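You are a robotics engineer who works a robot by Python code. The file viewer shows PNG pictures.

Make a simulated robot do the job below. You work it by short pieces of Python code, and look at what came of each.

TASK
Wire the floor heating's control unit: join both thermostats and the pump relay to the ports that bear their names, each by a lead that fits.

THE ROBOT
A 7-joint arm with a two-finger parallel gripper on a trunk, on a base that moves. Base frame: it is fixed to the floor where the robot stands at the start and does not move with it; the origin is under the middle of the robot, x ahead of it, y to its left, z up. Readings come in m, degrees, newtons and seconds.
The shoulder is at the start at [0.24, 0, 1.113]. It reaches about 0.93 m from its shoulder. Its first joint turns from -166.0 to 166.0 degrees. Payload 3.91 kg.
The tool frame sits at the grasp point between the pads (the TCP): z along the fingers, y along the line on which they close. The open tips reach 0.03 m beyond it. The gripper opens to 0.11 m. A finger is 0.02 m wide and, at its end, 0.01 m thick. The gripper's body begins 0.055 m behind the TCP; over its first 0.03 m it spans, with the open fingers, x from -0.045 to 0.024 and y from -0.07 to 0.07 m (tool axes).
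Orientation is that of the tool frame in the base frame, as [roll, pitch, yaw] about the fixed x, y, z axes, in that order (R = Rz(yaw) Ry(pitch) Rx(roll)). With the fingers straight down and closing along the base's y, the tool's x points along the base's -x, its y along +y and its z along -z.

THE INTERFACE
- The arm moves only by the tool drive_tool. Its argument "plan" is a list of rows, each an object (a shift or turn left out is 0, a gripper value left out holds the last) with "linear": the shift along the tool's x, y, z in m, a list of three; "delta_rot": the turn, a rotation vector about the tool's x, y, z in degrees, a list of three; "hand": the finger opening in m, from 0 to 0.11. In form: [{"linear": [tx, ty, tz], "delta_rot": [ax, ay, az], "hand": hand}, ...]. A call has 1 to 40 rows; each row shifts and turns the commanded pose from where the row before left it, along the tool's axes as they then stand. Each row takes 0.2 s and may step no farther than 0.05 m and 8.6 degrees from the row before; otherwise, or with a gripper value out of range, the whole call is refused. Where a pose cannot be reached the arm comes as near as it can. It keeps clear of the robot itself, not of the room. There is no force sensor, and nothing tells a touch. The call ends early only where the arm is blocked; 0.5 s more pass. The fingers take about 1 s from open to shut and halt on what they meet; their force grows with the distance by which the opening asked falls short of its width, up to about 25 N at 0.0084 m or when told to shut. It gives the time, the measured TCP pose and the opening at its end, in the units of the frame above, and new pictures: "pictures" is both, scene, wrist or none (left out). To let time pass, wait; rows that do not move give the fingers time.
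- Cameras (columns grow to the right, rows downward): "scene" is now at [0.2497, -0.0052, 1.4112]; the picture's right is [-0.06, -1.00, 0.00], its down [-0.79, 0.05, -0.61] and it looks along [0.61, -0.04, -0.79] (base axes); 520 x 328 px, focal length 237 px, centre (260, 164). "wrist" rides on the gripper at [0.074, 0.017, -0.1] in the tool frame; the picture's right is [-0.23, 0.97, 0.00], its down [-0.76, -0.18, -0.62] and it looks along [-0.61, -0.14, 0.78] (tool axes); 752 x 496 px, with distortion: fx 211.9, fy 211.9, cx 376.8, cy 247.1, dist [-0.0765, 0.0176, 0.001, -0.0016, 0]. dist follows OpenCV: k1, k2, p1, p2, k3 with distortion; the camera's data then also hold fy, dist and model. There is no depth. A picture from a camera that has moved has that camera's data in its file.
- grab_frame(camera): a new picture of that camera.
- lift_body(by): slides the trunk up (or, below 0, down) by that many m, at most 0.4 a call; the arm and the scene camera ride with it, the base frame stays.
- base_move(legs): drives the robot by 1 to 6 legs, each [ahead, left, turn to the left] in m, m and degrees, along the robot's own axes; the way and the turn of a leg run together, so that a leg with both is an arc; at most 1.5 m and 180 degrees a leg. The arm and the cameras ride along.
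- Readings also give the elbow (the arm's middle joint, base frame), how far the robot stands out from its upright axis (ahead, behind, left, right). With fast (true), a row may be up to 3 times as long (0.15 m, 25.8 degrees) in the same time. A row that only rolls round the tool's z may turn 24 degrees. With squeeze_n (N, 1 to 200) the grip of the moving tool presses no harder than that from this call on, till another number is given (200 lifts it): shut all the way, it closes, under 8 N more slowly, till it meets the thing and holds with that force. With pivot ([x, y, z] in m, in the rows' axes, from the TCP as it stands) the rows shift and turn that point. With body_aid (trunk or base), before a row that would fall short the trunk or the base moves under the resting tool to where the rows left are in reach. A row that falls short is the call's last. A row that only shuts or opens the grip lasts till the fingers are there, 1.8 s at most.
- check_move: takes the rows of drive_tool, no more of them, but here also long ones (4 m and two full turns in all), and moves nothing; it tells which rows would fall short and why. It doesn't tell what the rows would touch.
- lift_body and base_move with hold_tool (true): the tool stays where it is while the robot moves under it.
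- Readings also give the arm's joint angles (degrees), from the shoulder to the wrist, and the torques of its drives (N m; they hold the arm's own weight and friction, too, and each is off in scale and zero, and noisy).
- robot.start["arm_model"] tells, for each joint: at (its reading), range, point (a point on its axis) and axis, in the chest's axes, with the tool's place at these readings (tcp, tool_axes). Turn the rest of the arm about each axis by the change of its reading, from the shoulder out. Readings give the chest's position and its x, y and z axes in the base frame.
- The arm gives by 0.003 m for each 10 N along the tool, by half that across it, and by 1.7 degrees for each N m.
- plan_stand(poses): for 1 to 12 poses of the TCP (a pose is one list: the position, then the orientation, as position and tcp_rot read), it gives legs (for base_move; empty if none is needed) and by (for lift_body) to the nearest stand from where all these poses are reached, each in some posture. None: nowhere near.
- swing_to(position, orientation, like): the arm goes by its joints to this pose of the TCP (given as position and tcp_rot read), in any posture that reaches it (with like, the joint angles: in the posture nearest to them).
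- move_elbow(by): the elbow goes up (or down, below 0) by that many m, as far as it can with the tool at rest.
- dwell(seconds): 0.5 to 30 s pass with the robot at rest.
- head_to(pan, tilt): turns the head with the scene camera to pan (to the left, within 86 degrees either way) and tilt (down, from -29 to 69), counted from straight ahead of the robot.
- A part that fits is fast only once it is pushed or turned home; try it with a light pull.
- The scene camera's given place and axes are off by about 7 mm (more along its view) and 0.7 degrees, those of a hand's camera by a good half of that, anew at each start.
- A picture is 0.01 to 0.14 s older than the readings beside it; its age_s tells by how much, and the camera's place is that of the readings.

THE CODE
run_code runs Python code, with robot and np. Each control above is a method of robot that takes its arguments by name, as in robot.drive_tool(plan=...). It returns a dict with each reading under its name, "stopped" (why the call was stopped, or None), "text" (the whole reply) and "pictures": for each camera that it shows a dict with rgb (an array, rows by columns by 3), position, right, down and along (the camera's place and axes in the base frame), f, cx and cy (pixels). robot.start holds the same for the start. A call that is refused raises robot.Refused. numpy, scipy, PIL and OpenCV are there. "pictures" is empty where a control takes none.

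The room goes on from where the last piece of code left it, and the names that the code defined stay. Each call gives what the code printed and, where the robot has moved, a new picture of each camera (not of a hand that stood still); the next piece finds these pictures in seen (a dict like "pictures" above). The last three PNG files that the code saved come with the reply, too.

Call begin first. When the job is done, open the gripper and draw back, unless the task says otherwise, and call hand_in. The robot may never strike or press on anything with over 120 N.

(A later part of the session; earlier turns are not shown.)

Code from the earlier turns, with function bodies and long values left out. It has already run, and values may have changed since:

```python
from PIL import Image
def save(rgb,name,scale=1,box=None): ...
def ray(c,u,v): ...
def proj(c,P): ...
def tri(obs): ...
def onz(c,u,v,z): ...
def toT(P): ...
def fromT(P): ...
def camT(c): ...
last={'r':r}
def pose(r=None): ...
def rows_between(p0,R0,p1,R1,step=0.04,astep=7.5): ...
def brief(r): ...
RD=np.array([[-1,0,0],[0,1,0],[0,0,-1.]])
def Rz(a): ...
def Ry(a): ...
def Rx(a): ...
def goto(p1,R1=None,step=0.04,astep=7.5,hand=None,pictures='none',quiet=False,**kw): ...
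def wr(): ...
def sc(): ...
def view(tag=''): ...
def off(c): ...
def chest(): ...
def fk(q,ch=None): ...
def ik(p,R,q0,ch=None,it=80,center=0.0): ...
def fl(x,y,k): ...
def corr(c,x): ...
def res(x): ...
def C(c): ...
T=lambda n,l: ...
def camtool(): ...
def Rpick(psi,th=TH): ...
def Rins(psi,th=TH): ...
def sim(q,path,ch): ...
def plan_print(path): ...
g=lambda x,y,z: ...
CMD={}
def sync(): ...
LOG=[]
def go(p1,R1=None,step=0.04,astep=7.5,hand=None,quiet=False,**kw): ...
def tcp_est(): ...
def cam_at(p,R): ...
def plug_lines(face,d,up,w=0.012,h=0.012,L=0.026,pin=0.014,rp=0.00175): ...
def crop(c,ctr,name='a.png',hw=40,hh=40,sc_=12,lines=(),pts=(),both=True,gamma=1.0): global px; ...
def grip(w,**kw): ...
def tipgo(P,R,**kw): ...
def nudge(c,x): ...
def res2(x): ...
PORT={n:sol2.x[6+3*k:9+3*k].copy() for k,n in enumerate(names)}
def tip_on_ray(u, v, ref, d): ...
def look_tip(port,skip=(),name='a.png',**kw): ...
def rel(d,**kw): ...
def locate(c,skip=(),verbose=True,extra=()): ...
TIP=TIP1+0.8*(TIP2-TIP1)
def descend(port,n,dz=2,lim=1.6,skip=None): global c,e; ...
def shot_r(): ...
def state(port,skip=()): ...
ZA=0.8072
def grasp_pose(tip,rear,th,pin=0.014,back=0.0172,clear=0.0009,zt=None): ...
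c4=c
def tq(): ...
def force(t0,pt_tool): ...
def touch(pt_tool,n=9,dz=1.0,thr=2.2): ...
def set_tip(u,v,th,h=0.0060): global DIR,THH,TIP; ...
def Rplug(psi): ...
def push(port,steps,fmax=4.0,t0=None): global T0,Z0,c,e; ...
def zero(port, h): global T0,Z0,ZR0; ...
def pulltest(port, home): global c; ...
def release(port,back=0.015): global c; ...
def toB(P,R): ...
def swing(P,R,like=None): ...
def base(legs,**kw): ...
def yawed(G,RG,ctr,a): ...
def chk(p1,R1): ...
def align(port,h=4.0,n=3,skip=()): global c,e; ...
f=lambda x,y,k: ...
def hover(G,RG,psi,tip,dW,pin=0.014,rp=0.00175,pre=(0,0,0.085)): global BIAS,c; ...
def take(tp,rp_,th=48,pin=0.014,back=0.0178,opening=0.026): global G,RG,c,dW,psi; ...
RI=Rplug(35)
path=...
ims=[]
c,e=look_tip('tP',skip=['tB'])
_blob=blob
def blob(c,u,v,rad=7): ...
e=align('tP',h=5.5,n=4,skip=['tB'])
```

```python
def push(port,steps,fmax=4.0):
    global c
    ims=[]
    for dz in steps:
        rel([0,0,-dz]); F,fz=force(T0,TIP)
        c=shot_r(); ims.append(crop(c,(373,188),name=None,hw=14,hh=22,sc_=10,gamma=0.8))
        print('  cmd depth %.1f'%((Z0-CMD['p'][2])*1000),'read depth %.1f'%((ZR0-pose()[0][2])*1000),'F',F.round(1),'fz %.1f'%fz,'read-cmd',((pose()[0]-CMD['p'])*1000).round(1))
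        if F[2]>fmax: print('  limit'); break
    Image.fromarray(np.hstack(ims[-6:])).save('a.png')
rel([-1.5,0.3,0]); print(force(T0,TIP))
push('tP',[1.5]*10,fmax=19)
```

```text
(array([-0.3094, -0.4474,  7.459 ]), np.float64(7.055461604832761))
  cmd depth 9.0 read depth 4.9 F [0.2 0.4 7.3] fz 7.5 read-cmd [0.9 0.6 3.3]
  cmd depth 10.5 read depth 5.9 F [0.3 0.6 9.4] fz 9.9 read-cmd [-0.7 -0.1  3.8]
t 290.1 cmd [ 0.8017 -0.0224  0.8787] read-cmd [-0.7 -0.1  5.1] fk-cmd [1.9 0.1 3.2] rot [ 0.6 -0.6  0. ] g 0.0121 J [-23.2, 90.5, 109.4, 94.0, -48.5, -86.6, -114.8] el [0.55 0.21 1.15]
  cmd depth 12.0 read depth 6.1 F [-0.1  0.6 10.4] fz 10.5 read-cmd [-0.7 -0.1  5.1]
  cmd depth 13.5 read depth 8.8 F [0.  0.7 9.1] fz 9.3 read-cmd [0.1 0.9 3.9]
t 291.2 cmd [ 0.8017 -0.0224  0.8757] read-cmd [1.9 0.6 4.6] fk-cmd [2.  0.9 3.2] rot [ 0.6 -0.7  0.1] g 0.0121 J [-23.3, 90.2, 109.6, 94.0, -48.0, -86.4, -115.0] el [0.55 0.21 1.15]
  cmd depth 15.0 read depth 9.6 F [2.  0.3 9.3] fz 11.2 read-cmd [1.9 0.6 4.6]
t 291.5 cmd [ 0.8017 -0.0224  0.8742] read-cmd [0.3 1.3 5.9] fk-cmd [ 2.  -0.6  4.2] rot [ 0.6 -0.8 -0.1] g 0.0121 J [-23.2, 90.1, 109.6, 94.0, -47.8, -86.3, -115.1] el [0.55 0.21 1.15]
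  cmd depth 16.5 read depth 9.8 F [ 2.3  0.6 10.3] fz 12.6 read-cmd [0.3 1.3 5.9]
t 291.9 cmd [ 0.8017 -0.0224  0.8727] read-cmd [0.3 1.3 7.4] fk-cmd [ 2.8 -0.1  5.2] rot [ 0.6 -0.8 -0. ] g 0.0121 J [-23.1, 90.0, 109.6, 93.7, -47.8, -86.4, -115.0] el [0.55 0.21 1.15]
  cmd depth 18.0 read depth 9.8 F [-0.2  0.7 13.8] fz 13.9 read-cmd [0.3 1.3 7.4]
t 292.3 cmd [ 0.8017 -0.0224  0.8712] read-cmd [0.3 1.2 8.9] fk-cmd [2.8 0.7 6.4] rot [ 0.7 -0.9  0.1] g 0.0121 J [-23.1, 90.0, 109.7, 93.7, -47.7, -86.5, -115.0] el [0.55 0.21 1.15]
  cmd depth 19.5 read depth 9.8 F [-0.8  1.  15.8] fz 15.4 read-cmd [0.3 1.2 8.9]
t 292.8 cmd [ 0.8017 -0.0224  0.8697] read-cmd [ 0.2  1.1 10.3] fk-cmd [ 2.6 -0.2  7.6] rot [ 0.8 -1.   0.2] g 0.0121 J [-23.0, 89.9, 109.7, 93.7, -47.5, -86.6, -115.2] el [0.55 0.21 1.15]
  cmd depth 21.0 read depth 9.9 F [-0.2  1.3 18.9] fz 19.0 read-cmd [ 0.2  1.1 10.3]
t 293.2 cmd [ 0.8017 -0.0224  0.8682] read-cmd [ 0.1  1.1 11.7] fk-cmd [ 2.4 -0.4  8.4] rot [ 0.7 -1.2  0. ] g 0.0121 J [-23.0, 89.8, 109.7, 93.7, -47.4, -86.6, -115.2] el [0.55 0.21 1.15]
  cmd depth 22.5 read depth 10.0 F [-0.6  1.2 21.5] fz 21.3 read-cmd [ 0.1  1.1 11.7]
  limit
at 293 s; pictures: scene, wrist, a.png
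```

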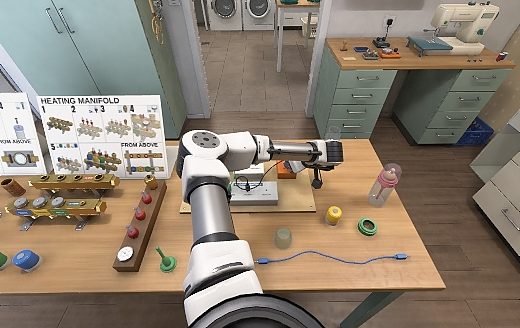

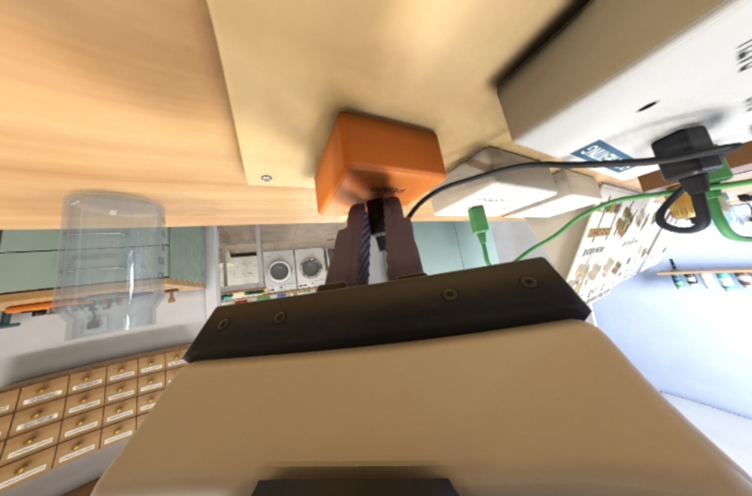

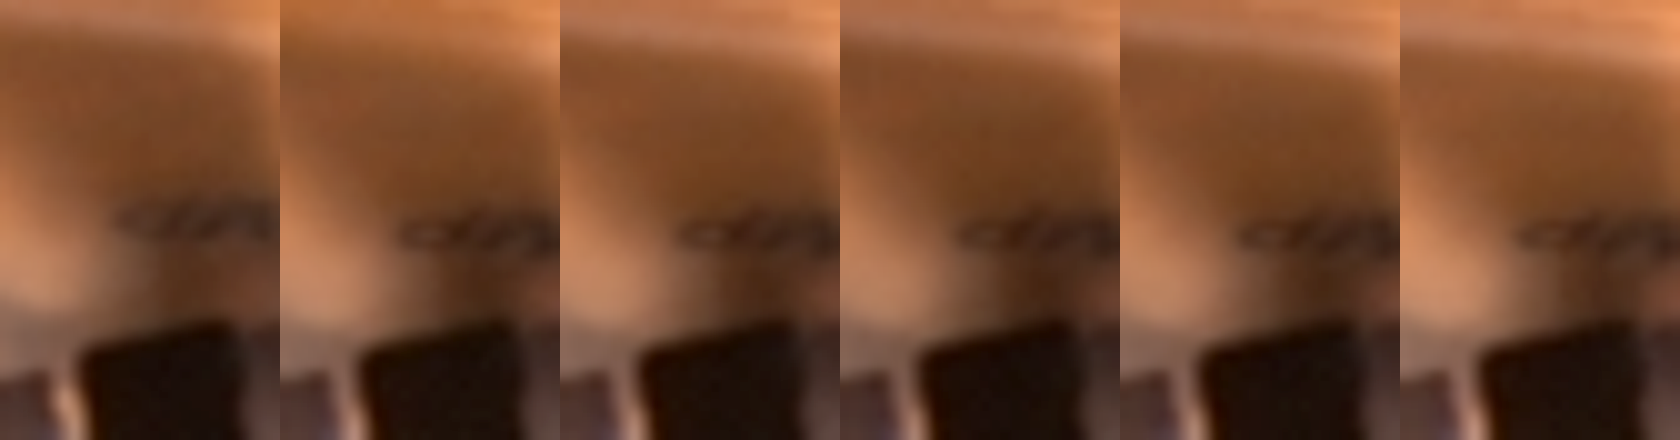

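```python
pulltest('tP',10.0); release('tP')
go([0.74,-0.07,1.0],Rz(30)@Ry(-30)@RD,step=0.02)
go([0.72,0.0,1.02],Rz(10)@Ry(0)@RD,step=0.03)
d1=shot_r()
save(d1['rgb'][:280,150:650],'c.png',3)
```

```text
cmd depth 8.5 read depth 8.9 F [ 1.5 -1.1 -9. ] fz -7.9 read-cmd [ 1.4  0.8 -1.2]
  cmd depth 7.0 read depth 7.0 F [  1.2  -1.4 -10.2] fz -9.4 read-cmd [ 1.2  1.4 -0.8]
t 295.5 cmd [ 0.8017 -0.0224  0.8767] read-cmd [1.3 1.2 5.9] fk-cmd [ 2.   0.1 -4.3] rot [ 0.6 -0.8 -0. ] g 0.0121 J [-23.3, 89.0, 109.4, 93.6, -46.9, -86.5, -114.8] el [0.55 0.21 1.15]
  cmd depth 14.0 read depth 7.3 F [ 1.1 -0.3  8.6] fz 9.4 read-cmd [1.3 1.2 5.9]
  cmd depth 10.0 read depth 7.1 F [-0.6  0.1 -1.7] fz -2.2 read-cmd [1.8 1.3 2.1]
grip 0.0278 None
t 299.1 cmd [ 0.773  -0.0425  0.903 ] read-cmd [ 0.9  0.8 -1.6] fk-cmd [  1.4   1.3 -10.4] rot [0.2 0.  0. ] g 0.0278 J [-23.1, 89.7, 106.8, 98.8, -48.6, -91.7, -116.9] el [0.55 0.21 1.16]
t 300.7 cmd [ 0.74 -0.07  1.  ] read-cmd [ 0.4  1.6 -0.4] fk-cmd [ 1.9  1.3 -6.6] rot [ 0.2 -0.   0. ] g 0.0278 J [-26.2, 94.7, 92.3, 103.6, -65.3, -96.0, -107.0] el [0.54 0.22 1.2 ]
t 302.1 cmd [0.72 0.   1.02] read-cmd [ 1.5 -1.2  1.9] fk-cmd [ 1.4 -0.3 -5. ] rot [-0.2 -0.1  0.1] g 0.0278 J [-37.8, 89.7, 81.2, 96.9, -90.8, -98.5, -69.7] el [0.51 0.29 1.17]
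at 302 s; pictures: scene, wrist, a.png, b.png, c.png
```

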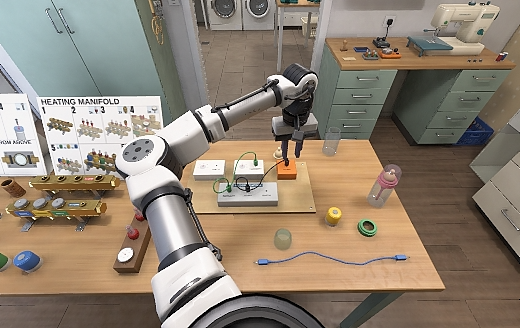

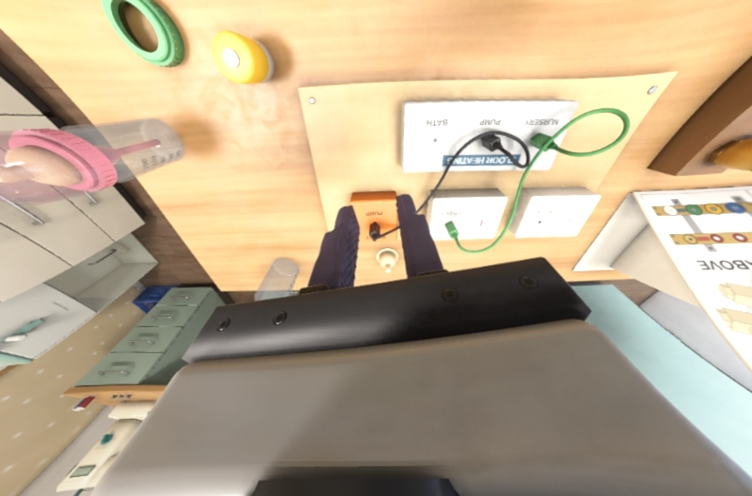

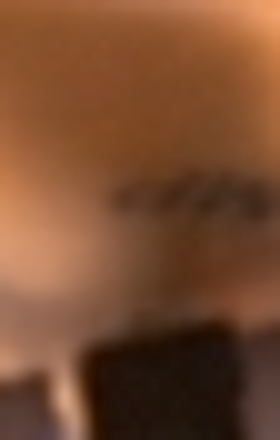

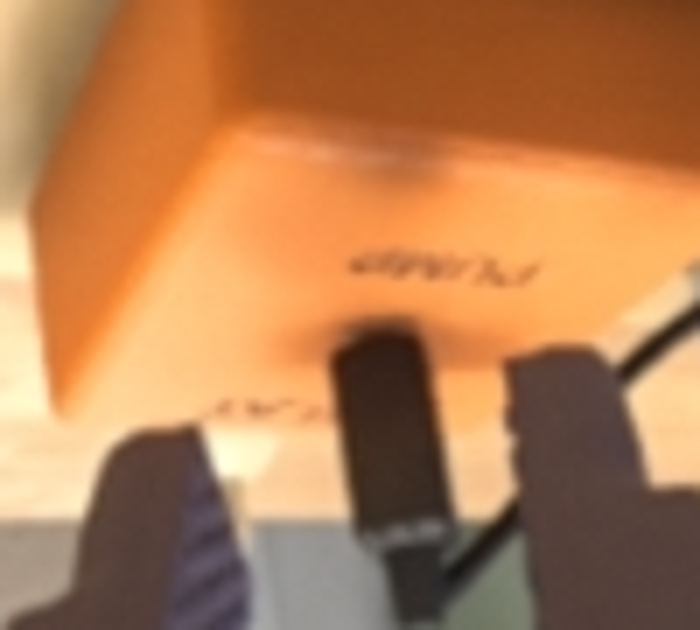

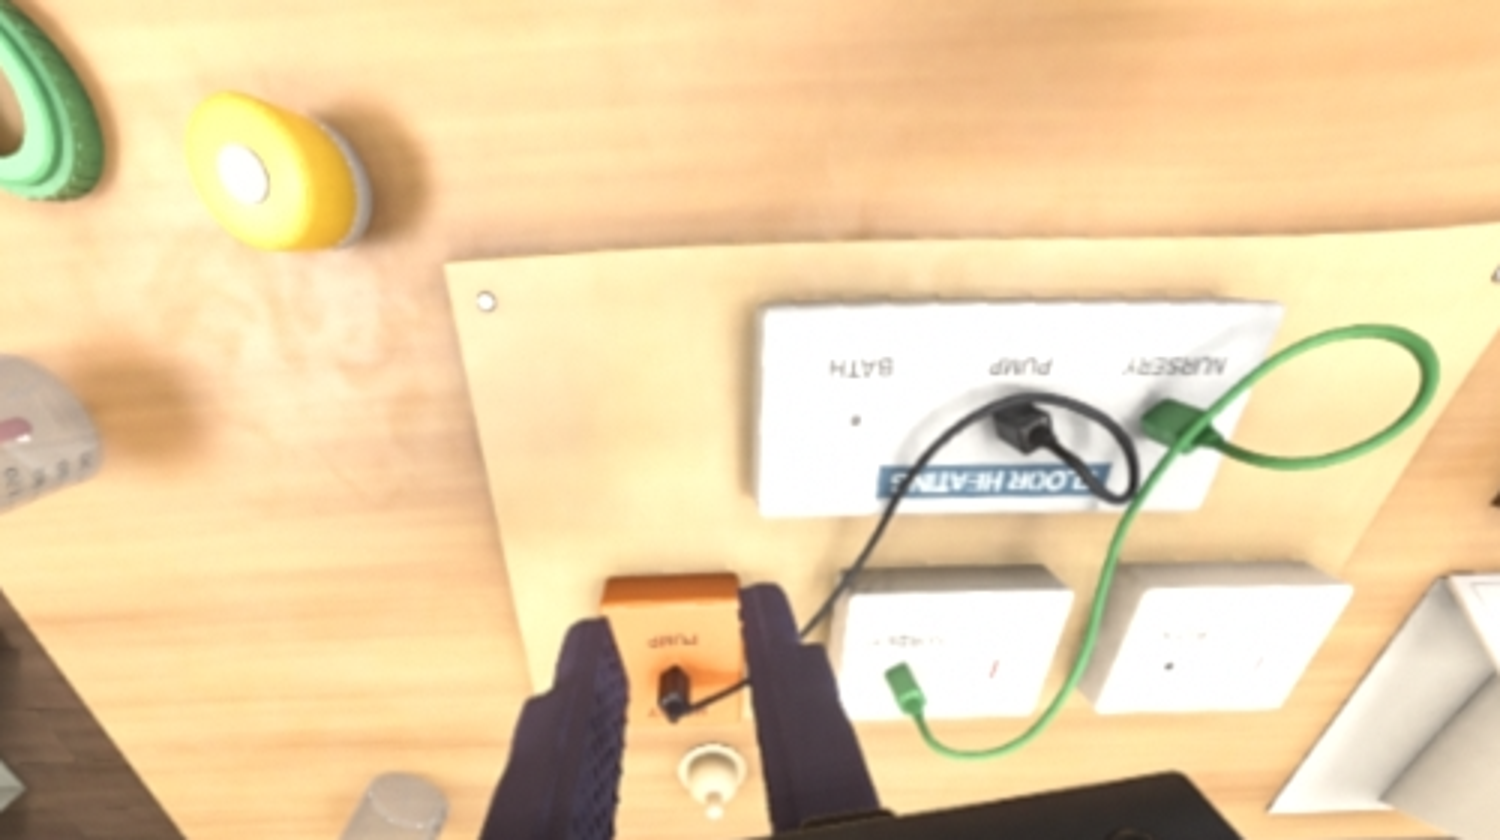

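```python
PH=np.array([0.8017,-0.0224,Z0-0.0071])
h=RI[:,2].copy(); h[2]=0; h/=np.linalg.norm(h)
go([0.745,-0.06,0.99],RI,step=0.03)
go(PH-0.03*RI[:,2]-0.015*h,RI,step=0.02)
go(PH-0.012*RI[:,2],RI,step=0.012); go(PH,RI,step=0.01)
c=shot_r(); crop(c,(374,200),name='b.png',hw=40,hh=35,sc_=9,gamma=0.8)
```

```text
t 304.0 cmd [ 0.745 -0.06   0.99 ] read-cmd [1.  1.4 0.6] fk-cmd [2.1 1.5 3.8] rot [-0.1 -0.3  0.2] g 0.0278 J [-24.0, 95.8, 96.7, 105.5, -56.0, -101.1, -115.7] el [0.54 0.21 1.19]
t 305.5 cmd [ 0.773  -0.0425  0.9059] read-cmd [-0.4 -0.4 -1.2] fk-cmd [ 0.4  0.6 -4.5] rot [-0.  -0.   0.1] g 0.0278 J [-23.8, 88.6, 104.5, 99.4, -47.7, -93.6, -115.6] el [0.54 0.21 1.15]
t 306.7 cmd [ 0.7951 -0.027   0.8925] read-cmd [-0.6  1.9 -0.2] fk-cmd [ 1.5  1.9 -4.2] rot [ 0.1 -0.   0.2] g 0.0278 J [-24.8, 87.4, 105.2, 95.6, -46.1, -90.1, -112.7] el [0.54 0.22 1.14]
t 307.4 cmd [ 0.8017 -0.0224  0.8836] read-cmd [ 1.4  2.3 -1.5] fk-cmd [ 2.2  2.5 -4.7] rot [-0.1  0.1 -0. ] g 0.0278 J [-24.8, 86.6, 105.8, 93.9, -45.3, -88.8, -112.0] el [0.54 0.22 1.13]
at 307 s; pictures: scene, wrist, b.png
```

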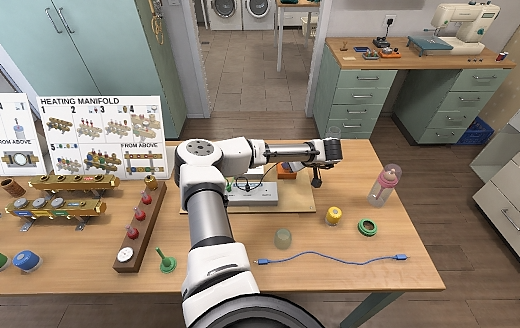

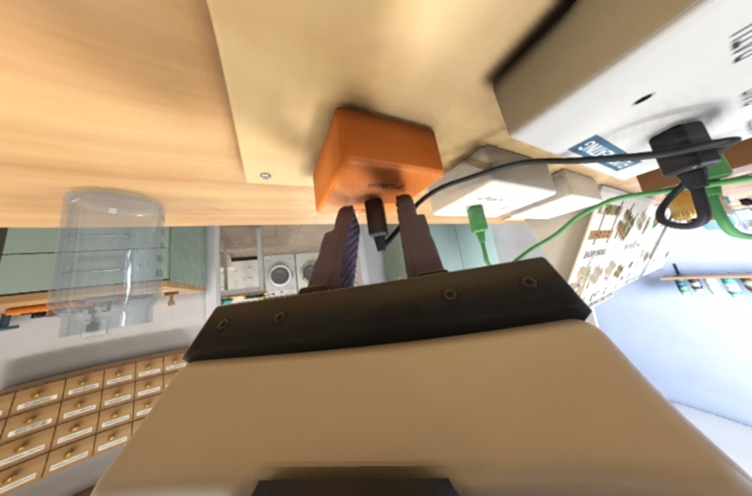

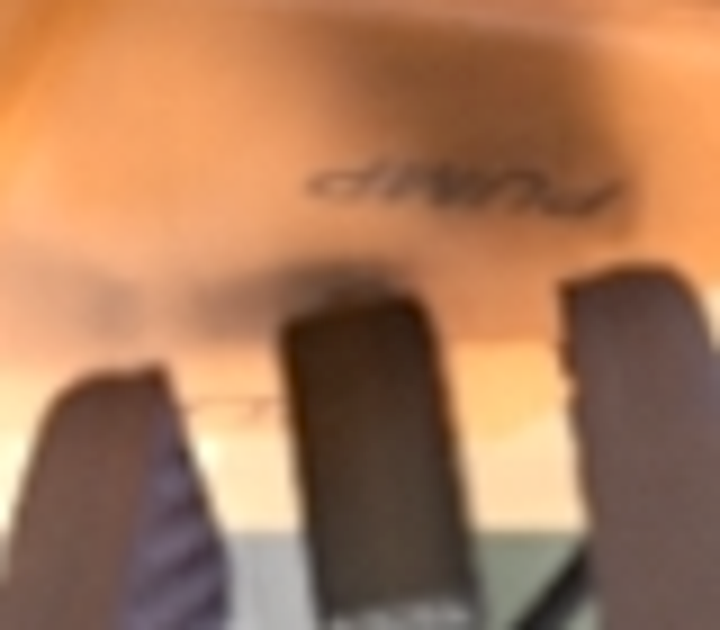

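```python
rel(-1.3*RI[:,1]); T0=tq()
r=grip(0.0); r=robot.drive_tool(plan=[{},{}],pictures='none'); last['r']=r; print(force(T0,TIP))
push('tP',[1.5]*12,fmax=19)
```

```text
grip 0.0119 None
(array([-0.8316,  1.0769, -0.2041]), np.float64(-0.6474282181090831))
  cmd depth 8.6 read depth 6.9 F [-0.4  0.7  3.5] fz 3.3 read-cmd [0.5 1.3 0.9]
  cmd depth 10.1 read depth 7.0 F [-0.6  1.   5.6] fz 5.3 read-cmd [0.4 1.3 2.3]
  cmd depth 11.6 read depth 7.1 F [-0.6  0.8  7.6] fz 7.3 read-cmd [0.3 1.3 3.7]
t 310.8 cmd [ 0.8024 -0.0235  0.8776] read-cmd [-0.3  2.1  5.3] fk-cmd [ 0.9  0.8 -0.3] rot [ 0.3 -0.4  0.2] g 0.0118 J [-24.4, 86.3, 105.9, 93.8, -44.7, -89.1, -112.4] el [0.54 0.21 1.13]
  cmd depth 13.1 read depth 7.0 F [-0.6  0.7  9.2] fz 8.8 read-cmd [-0.3  2.1  5.3]
  cmd depth 14.6 read depth 10.1 F [0.5 1.3 8.7] fz 9.5 read-cmd [0.6 1.9 3.7]
t 311.7 cmd [ 0.8024 -0.0235  0.8746] read-cmd [0.6 1.9 5.2] fk-cmd [1.5 1.1 1.2] rot [ 0.2 -0.6 -0. ] g 0.0118 J [-24.4, 86.1, 106.0, 93.7, -44.3, -89.0, -112.5] el [0.54 0.21 1.13]
  cmd depth 16.1 read depth 10.1 F [-0.5  1.2 10.9] fz 10.8 read-cmd [0.6 1.9 5.2]
t 312.0 cmd [ 0.8024 -0.0235  0.8731] read-cmd [0.6 1.9 6.6] fk-cmd [1.2 0.7 1.9] rot [ 0.2 -0.6  0.1] g 0.0118 J [-24.3, 86.0, 106.0, 93.6, -44.3, -89.1, -112.5] el [0.55 0.21 1.13]
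  cmd depth 17.6 read depth 10.2 F [-2.4  1.4 12.6] fz 10.8 read-cmd [0.6 1.9 6.6]
t 312.3 cmd [ 0.8024 -0.0235  0.8716] read-cmd [0.6 1.8 8.1] fk-cmd [1.5 0.7 3.7] rot [ 0.5 -0.8  0.2] g 0.0118 J [-24.3, 86.0, 106.0, 93.6, -44.2, -89.1, -112.5] el [0.55 0.21 1.13]
  cmd depth 19.1 read depth 10.2 F [-0.5  1.3 14.4] fz 14.4 read-cmd [0.6 1.8 8.1]
t 312.8 cmd [ 0.8024 -0.0235  0.8701] read-cmd [0.5 1.8 9.5] fk-cmd [1.8 0.8 4.5] rot [ 0.5 -1.   0.3] g 0.0118 J [-24.2, 85.9, 106.1, 93.5, -43.9, -89.2, -112.6] el [0.55 0.21 1.13]
  cmd depth 20.6 read depth 10.3 F [-2.7  1.8 19.8] fz 18.0 read-cmd [0.5 1.8 9.5]
  limit
at 313 s; pictures: scene, wrist, a.png
```

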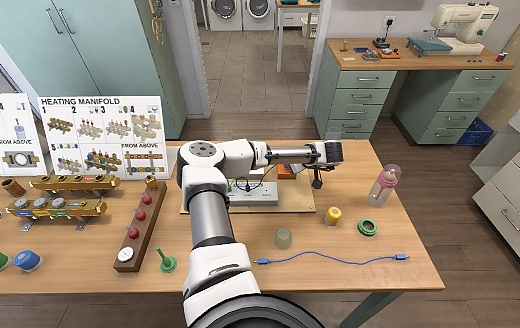

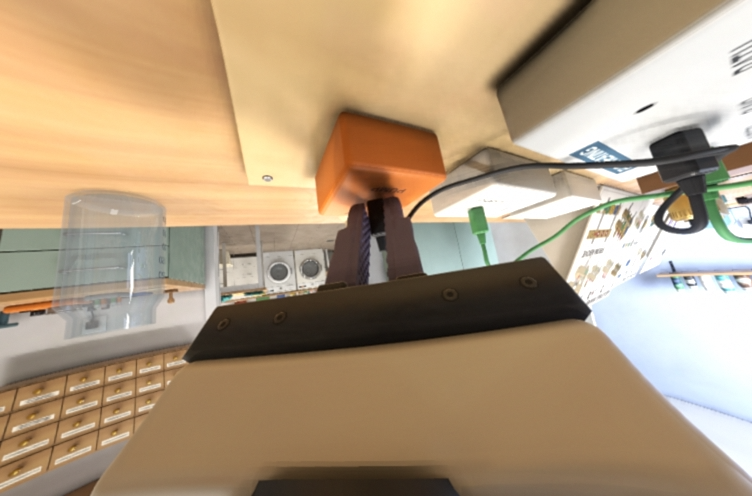

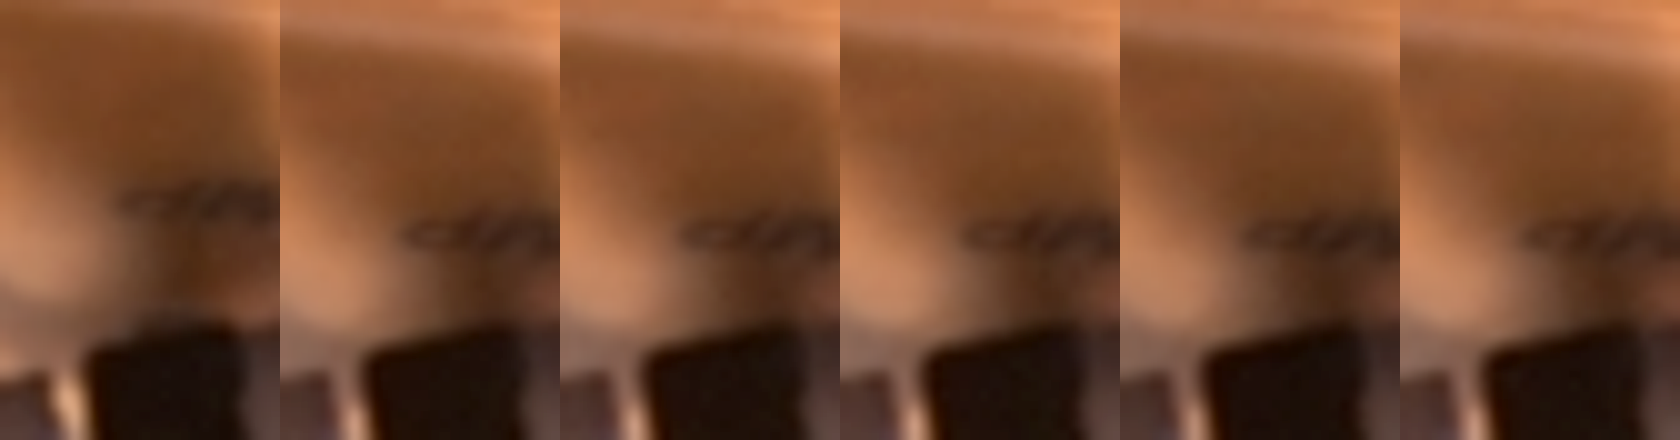

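```python
push('tP',[-2,-2,-2,-2,-1.2],fmax=99)
release('tP')
go([0.74,-0.07,1.0],Rz(30)@Ry(-30)@RD,step=0.02)
# blue lead
s_=sc(); print('blue R',onz(s_,409,257,ZA),'L',onz(s_,255,262,ZA))
tipB=np.array([0.4925,-0.3405,ZA]); rearB=np.array([0.492,-0.2905,ZA])
G,RG,dW,psi=grasp_pose(tipB,rearB,48); print(G,psi)
q=np.array(last['r']['joint angles']); qf=q+[0,0,0,0,180,-2*q[5],180]
path=[('a',[0.58,-0.15,1.05],Rpick(60,0)),('b',G+[0,0,0.085],Rpick(psi,38)),('c',G,RG),('1',[0.50,-0.2,0.98],Rpick(90,20)),('2',[0.52,-0.02,1.06],Rpick(80,-10)),('3',[0.60,0.08,1.03],Rpick(55,-35)),('4',[0.68,0.06,0.90],Rpick(25,-42))]
sim(q,path,chest()); sim(qf,path,chest())
```

```text
t 313.2 cmd [ 0.8024 -0.0235  0.8721] read-cmd [0.5 1.8 7.5] fk-cmd [1.9 0.7 3.2] rot [ 0.5 -0.9  0.2] g 0.0118 J [-24.2, 85.9, 106.0, 93.5, -43.9, -89.3, -112.6] el [0.54 0.21 1.13]
  cmd depth 18.6 read depth 10.3 F [-0.9  2.1 15.5] fz 15.2 read-cmd [0.5 1.8 7.5]
t 313.6 cmd [ 0.8024 -0.0235  0.8741] read-cmd [0.5 1.9 5.5] fk-cmd [1.3 1.4 1.5] rot [ 0.5 -0.9  0.3] g 0.0118 J [-24.4, 85.9, 105.9, 93.7, -44.0, -89.3, -112.5] el [0.55 0.21 1.13]
  cmd depth 16.6 read depth 10.3 F [ 1.5  2.  11.3] fz 13.2 read-cmd [0.5 1.9 5.5]
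  cmd depth 14.6 read depth 10.2 F [1.6 1.5 7.6] fz 9.5 read-cmd [0.6 1.9 3.6]
  cmd depth 12.6 read depth 10.1 F [1.5 1.4 4.3] fz 6.0 read-cmd [0.7 2.  1.7]
  cmd depth 11.4 read depth 10.1 F [1.2 1.2 2.7] fz 4.1 read-cmd [0.8 2.1 0.5]
grip 0.0282 None
t 316.5 cmd [ 0.7737 -0.0436  0.9016] read-cmd [-1.2  3.   0.4] fk-cmd [ 0.5  2.2 -3.6] rot [0.1 0.2 0.1] g 0.0282 J [-24.2, 86.7, 103.3, 99.1, -46.0, -94.5, -114.3] el [0.54 0.21 1.13]
t 318.2 cmd [ 0.74 -0.07  1.  ] read-cmd [ 1.3  1.2 -1.5] fk-cmd [  2.1   1.7 -10.4] rot [ 0.4  0.1 -0.2] g 0.0282 J [-26.2, 90.3, 89.4, 103.5, -61.5, -99.6, -105.0] el [0.54 0.22 1.17]
blue R [ 0.5081 -0.3319  0.8072] L [0.4986 0.1105 0.8072]
[ 0.492  -0.2937  0.8291] 90.57293869768348
   a [ -24.  101.   84.  112. -102.  -91. -149.] err 0.0 elbow [0.54 0.21 1.24] wrist [ 0.58 -0.15  1.25]
   b [ -13.   29.   65.  123.  -45.  -94. -169.] err 0.0231 elbow [0.39 0.11 0.86] wrist [ 0.49 -0.17  1.08]
   c [  -8.    3.   49.  119.  -36.  -85. -141.] err 0.0 elbow [0.25 0.08 0.81] wrist [ 0.49 -0.14  0.97]
   1 [ -12.   42.   57.  129.  -59. -114. -171.] err 0.041 elbow [0.46 0.12 0.92] wrist [ 0.5  -0.13  1.17]
   2 [ -44.  113.   83.  132. -109.  -90. -168.] err 0.055 elbow [0.47 0.3  1.31] wrist [ 0.51 -0.05  1.26]
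   3 [ -48.  110.   93.  133.  -80. -101. -139.] err 0.0 elbow [0.46 0.33 1.29] wrist [ 0.53 -0.02  1.2 ]
   4 [ -47.   90.  110.  127.  -38.  -90. -113.] err 0.0 elbow [0.47 0.34 1.15] wrist [0.56 0.   1.05]
   a [-24. 101.  85. 112.  77.  91.  31.] err 0.0 elbow [0.54 0.21 1.24] wrist [ 0.58 -0.15  1.25]
   b [-22.  74.  97. 123. 117.  57. -16.] err 0.0 elbow [0.54 0.19 1.06] wrist [ 0.49 -0.17  1.08]
   c [-31.  56. 106. 119. 129.  46.  -3.] err 0.0 elbow [0.47 0.22 0.96] wrist [ 0.49 -0.14  0.97]
   1 [-27.  85.  87. 129.  96.  76. -12.] err 0.0 elbow [0.54 0.23 1.14] wrist [ 0.5  -0.13  1.17]
   2 [-43. 106.  81. 132.  73.  96.  10.] err 0.0 elbow [0.48 0.3  1.28] wrist [ 0.51 -0.06  1.26]
   3 [-48. 111.  94. 133. 100.  99.  40.] err 0.0 elbow [0.46 0.32 1.3 ] wrist [ 0.53 -0.02  1.2 ]
   4 [-44.  99. 115. 127. 138.  83.  60.] err 0.0 elbow [0.49 0.32 1.21] wrist [0.56 0.   1.05]
at 318 s; pictures: scene, wrist, a.png, b.png
```

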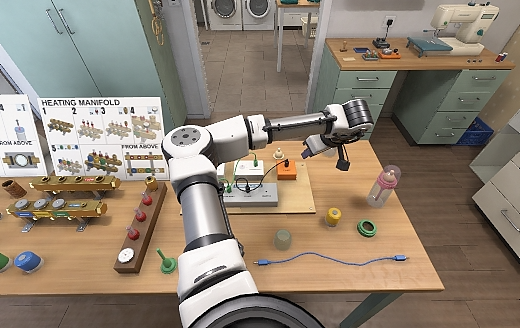

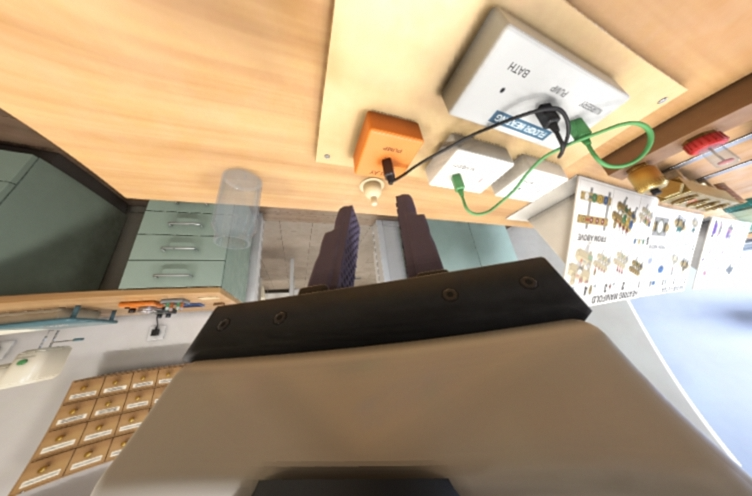

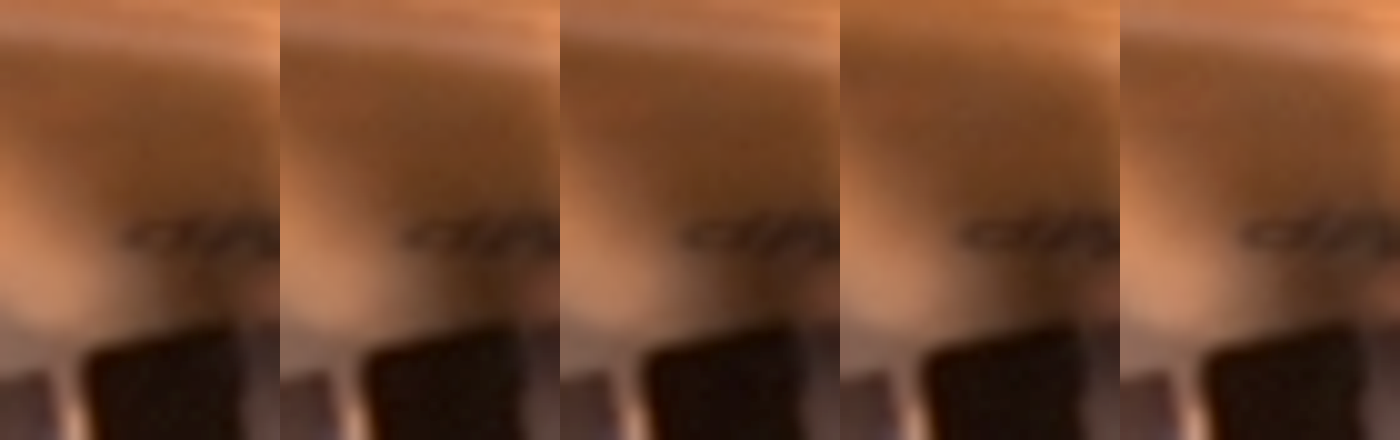

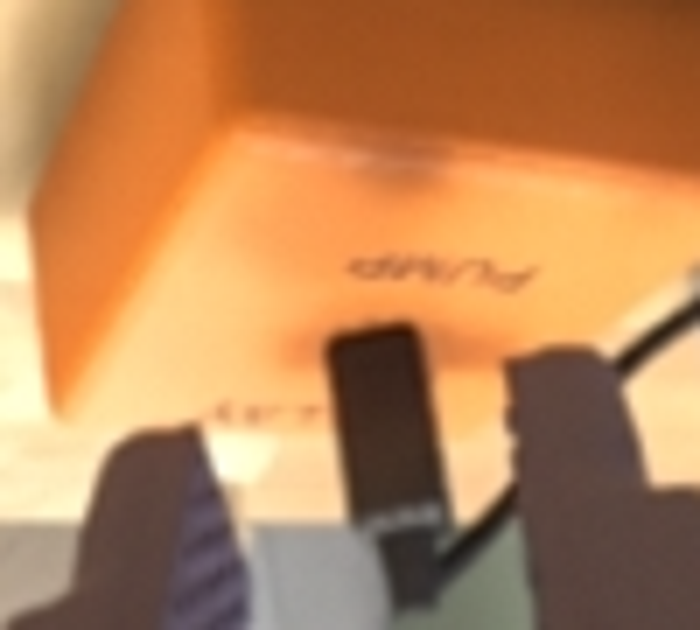

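```python
go([0.66,0.03,1.04],Rz(-20)@RD,step=0.03)
go([0.56,0.10,0.98],Rpick(-70,15),step=0.03)
d1=shot_r()
tipB=np.array([0.4838,0.1128,ZA]); rearB=np.array([0.4845,0.0625,ZA])
G,RG,dW,psi=grasp_pose(tipB,rearB,47); ctr=tipB-0.029*dW; G2,RG2=yawed(G,RG,ctr,-12); print(G2,psi)
plan_print([('b',G2+[0.01,0,0.085],Rpick(psi-12,38)),('c',G2,RG2),('1',[0.485,0.04,0.95],Rpick(-90,20)),('2',[0.47,0.10,1.12],Rpick(-75,-25)),('3',[0.45,0.2,1.2],Rpick(-60,-40)),('4',[0.43,0.28,1.2],Rpick(-60,-40))])
cc=proj(d1,[0.542,0.025,0.80]); print(cc)
th_=np.radians(np.arange(0,361,30)); ring=lambda r_,z:[np.array([0.542+r_*np.cos(a),0.027+r_*np.sin(a),z]) for a in th_]
ls=[(a,b) for R_ in (ring(0.022,0.801),ring(0.016,0.845)) for a,b in zip(R_[:-1],R_[1:])]
crop(c4,proj(c4,[0.542,0.027,0.82]),hw=65,hh=45,sc_=6,lines=ls);
```

```text
t 320.3 cmd [0.66 0.03 1.04] read-cmd [-1.2  1.9 -0.6] fk-cmd [0.1 0.5 1.3] rot [-0.2  0.2  0. ] g 0.0282 J [-46.9, 92.5, 79.0, 110.1, -96.4, -99.4, -44.5] el [0.47 0.34 1.18]
t 322.1 cmd [0.56 0.1  0.98] read-cmd [1.  0.4 0.1] fk-cmd [ 0.9  1.2 -2.9] rot [-0.2 -0.1 -0.1] g 0.0282 J [-57.3, 98.8, 91.9, 128.1, -95.9, -98.0, -0.8] el [0.43 0.37 1.22]
[0.4808 0.0668 0.8294] -89.20269469590116
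   b [ -32.  106.  114.  139.  -85. -100.   -4.] err 0.0 elbow [0.52 0.26 1.25] wrist [ 0.47 -0.06  1.08]
   c [ -19.   98.  131.  131.  -78. -100.  -13.] err 0.0 elbow [0.55 0.19 1.19] wrist [ 0.45 -0.08  0.97]
   1 [-44. 104.  99. 140. -94. -93.  -5.] err 0.0 elbow [0.48 0.32 1.24] wrist [ 0.48 -0.03  1.14]
   2 [ -87.   88.   59.  143. -121.  -85.   14.] err 0.0 elbow [0.25 0.46 1.17] wrist [0.45 0.18 1.31]
   3 [-103.   80.   46.  135. -131.  -90.   18.] err 0.0 elbow [0.15 0.45 1.12] wrist [0.38 0.31 1.36]
   4 [-111.   79.   48.  126. -134.  -98.   31.] err 0.0 elbow [0.1  0.44 1.12] wrist [0.36 0.39 1.36]
[364.415  238.6153]
at 322 s; pictures: scene, wrist, a.png
```

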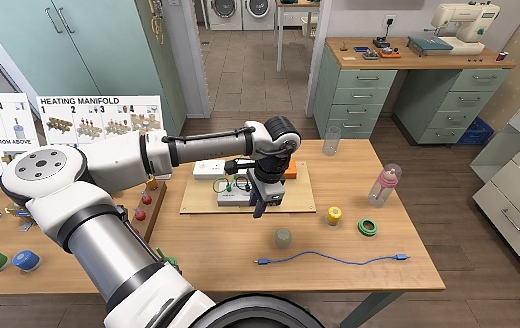

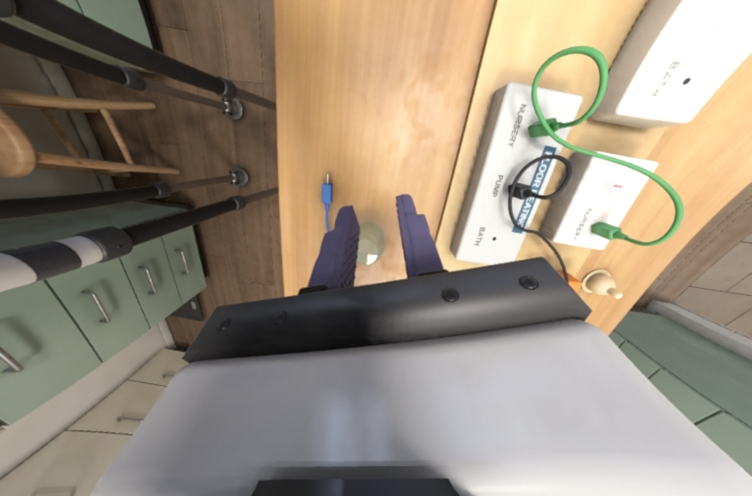

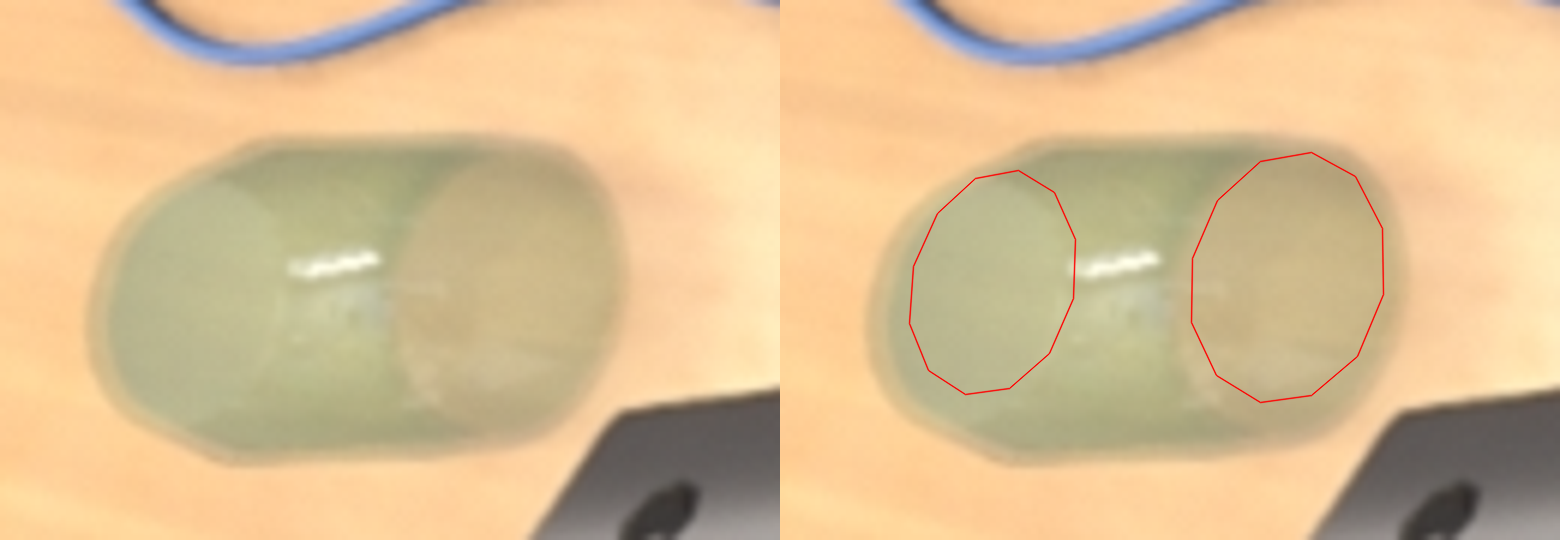

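```python
cap=[np.array([0.544+r_*np.cos(a),0.027+r_*np.sin(a),z]) for r_,z in[(0.027,0.802),(0.027,0.82),(0.027,0.834),(0.024,0.843),(0.021,0.85),(0.01,0.85)] for a in np.radians(np.arange(0,360,10))]
cap=np.array(cap)
def boxdist(P,G,R,lo,hi):
    q=(P-G)@R; return np.linalg.norm(np.maximum(0,np.maximum(np.array(lo)-q,q-np.array(hi))),axis=1).min()
for th in(45,47):
  for a in(0,-10,-15,-20,-25):
    G,RG,dW,psi=grasp_pose(tipB,rearB,th); G2,RG2=yawed(G,RG,ctr,a)
    print(th,a,'body',round(boxdist(cap,G2,RG2,[-0.045,-0.07,-0.085],[0.024,0.07,-0.055]),4),'fingers',round(boxdist(cap,G2,RG2,[-0.012,-0.042,-0.055],[0.012,0.042,0.0]),4))
```

```text
45 0 body 0.0 fingers 0.0
45 -10 body 0.0046 fingers 0.0009
45 -15 body 0.009 fingers 0.003
45 -20 body 0.0138 fingers 0.0062
45 -25 body 0.0189 fingers 0.0089
47 0 body 0.0 fingers 0.0
47 -10 body 0.0042 fingers 0.0009
47 -15 body 0.0088 fingers 0.003
47 -20 body 0.0137 fingers 0.0062
47 -25 body 0.019 fingers 0.0089
at 322 s; pictures: none, as the robot has not moved
```

```python
G,RG,dW,psi=grasp_pose(tipB,rearB,15,back=0.018)
print(boxdist(cap,G,RG,[-0.045,-0.07,-0.085],[0.024,0.07,-0.055]),boxdist(cap,G,RG,[-0.012,-0.042,-0.055],[0.012,0.042,0.03]))
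print(chk(G+[0,0,0.04],RG)['text'])
go(G+[0,0,0.06],RG,step=0.03,hand=0.028); go(G+[0,0,0.03],RG,step=0.02)
BIAS=np.mean([l[1]-l[0] for l in LOG[-3:]],0); print('bias',BIAS)
c=shot_r(); crop(c,proj(c,tipB-0.024*dW),hw=35,hh=45,sc_=10,lines=plug_lines(tipB-0.014*dW,dW,[0,0,1]),gamma=0.85);print(px(0,0))
```

```text
0.024648635183838974 0.019521968360681673
every row is in reach
t 323.4 cmd [0.4842 0.0827 0.8932] read-cmd [-1.  -0.4 -2.4] fk-cmd [-0.5 -0.  -4.2] rot [0.2 0.  0.1] g 0.0282 J [-56.2, 92.8, 106.2, 142.4, -78.2, -93.1, 1.6] el [0.43 0.38 1.17]
t 324.2 cmd [0.4842 0.0827 0.8632] read-cmd [-1.3  0.  -0.9] fk-cmd [ 0.4  0.7 -4.3] rot [0.2 0.1 0.2] g 0.0282 J [-55.5, 90.5, 111.2, 140.7, -73.2, -91.5, 1.4] el [0.44 0.38 1.15]
bias [-0.0004  0.     -0.001 ]
(345.5, 161.5)
at 324 s; pictures: scene, wrist, a.png
```

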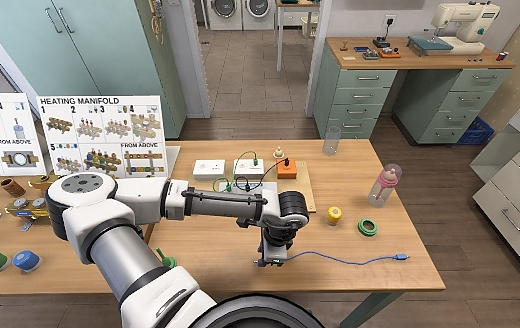

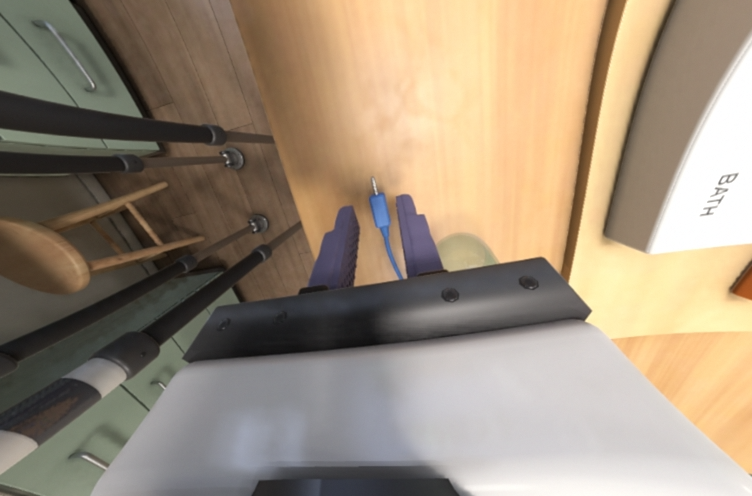

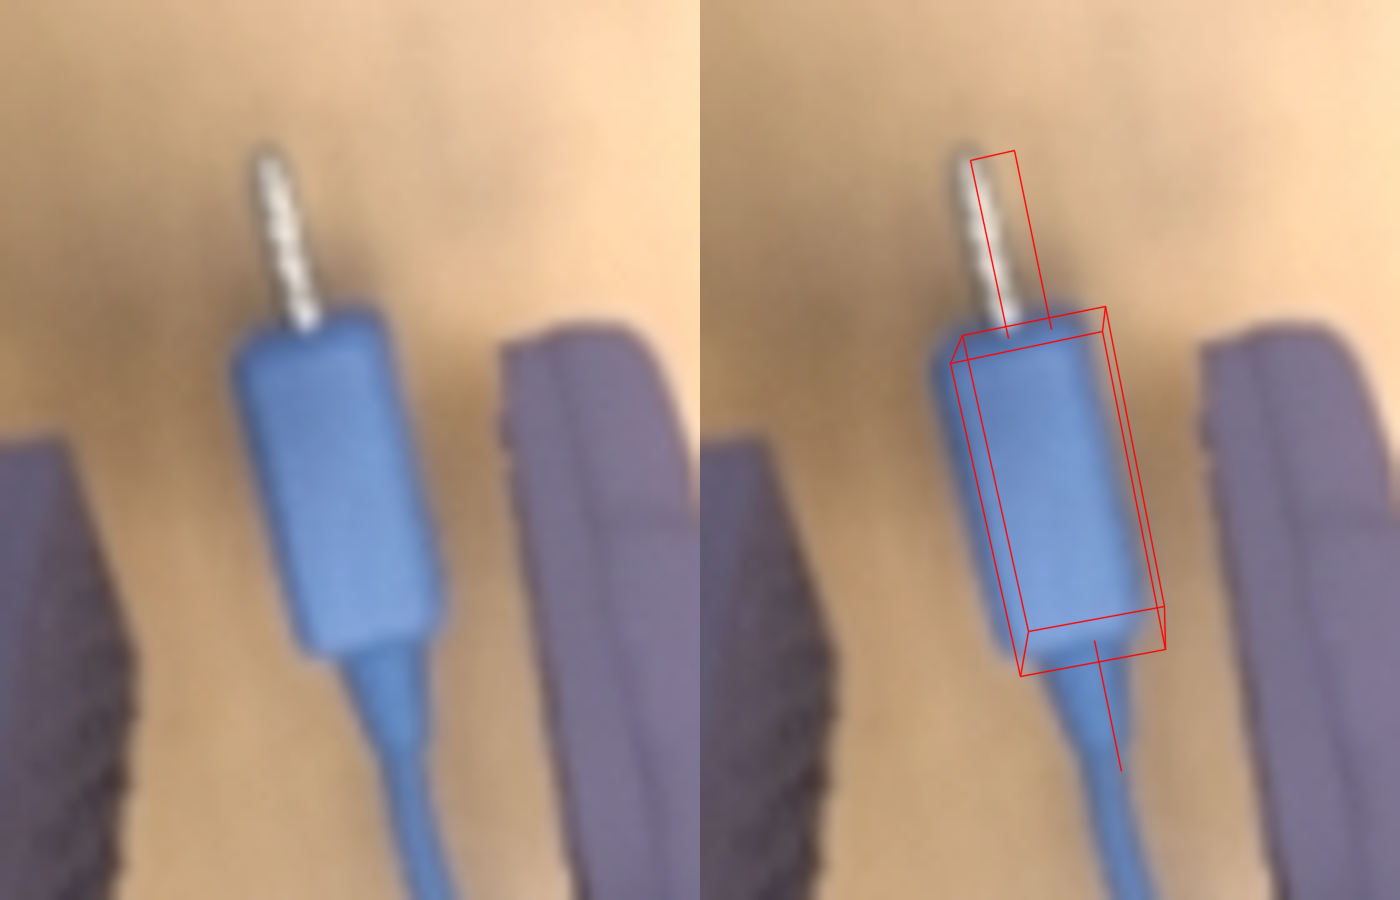

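```python
G=G+[-0.0015,0,0.0015]
go(G-BIAS,RG,step=0.01); grip(0.0)
go(G-BIAS+[-0.015,0.01,0.006],step=0.006)
t=chk(G-BIAS+[-0.022,0.11,0.004],RG)['text']; print(t)
go(G-BIAS+[-0.022,0.11,0.004],step=0.008)
go(G-BIAS+[-0.022,0.11,0.0],step=0.008)
grip(0.03)
go(CMD['p']+[0.01,0,0.06],step=0.02)
d1=shot_r(); crop(d1,proj(d1,tipB+[-0.022,0.085,0]),hw=35,hh=45,sc_=10,gamma=0.85);print(px(0,0))
```

```text
t 325.2 cmd [0.4831 0.0827 0.8357] read-cmd [-0.4  1.6  0.6] fk-cmd [ 1.7  1.6 -3.1] rot [0.2 0.1 0.2] g 0.0282 J [-55.0, 88.4, 115.3, 139.0, -68.9, -90.1, 1.2] el [0.44 0.38 1.14]
grip 0.0119 None
t 327.3 cmd [0.4681 0.0927 0.8417] read-cmd [-0.7  1.8 -0.6] fk-cmd [ 0.1 -0.  -3.4] rot [0.2 0.  0.2] g 0.0119 J [-57.3, 89.2, 115.8, 142.3, -68.4, -90.3, 0.5] el [0.42 0.38 1.15]
every row is in reach
t 330.3 cmd [0.4611 0.1927 0.8397] read-cmd [ 1.4  0.1 -0.4] fk-cmd [ 0.9  0.3 -2.9] rot [0.2 0.  0.2] g 0.0119 J [-75.6, 96.4, 119.7, 143.7, -64.4, -82.0, 16.7] el [0.32 0.44 1.19]
t 330.7 cmd [0.4611 0.1927 0.8357] read-cmd [-0.2  0.9 -0.5] fk-cmd [ 1.4  0.8 -2.4] rot [0.3 0.1 0.2] g 0.0119 J [-75.4, 96.1, 120.3, 143.4, -63.7, -81.9, 16.5] el [0.32 0.44 1.18]
grip 0.03 None
t 332.7 cmd [0.4711 0.1927 0.8957] read-cmd [-0.3  0.4  0.1] fk-cmd [ 0.8  1.  -2.3] rot [0.3 0.  0.2] g 0.03 J [-77.7, 101.3, 109.1, 145.5, -75.1, -84.2, 19.7] el [0.31 0.44 1.22]
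(336.5, 156.5)
at 333 s; pictures: scene, wrist, a.png
```

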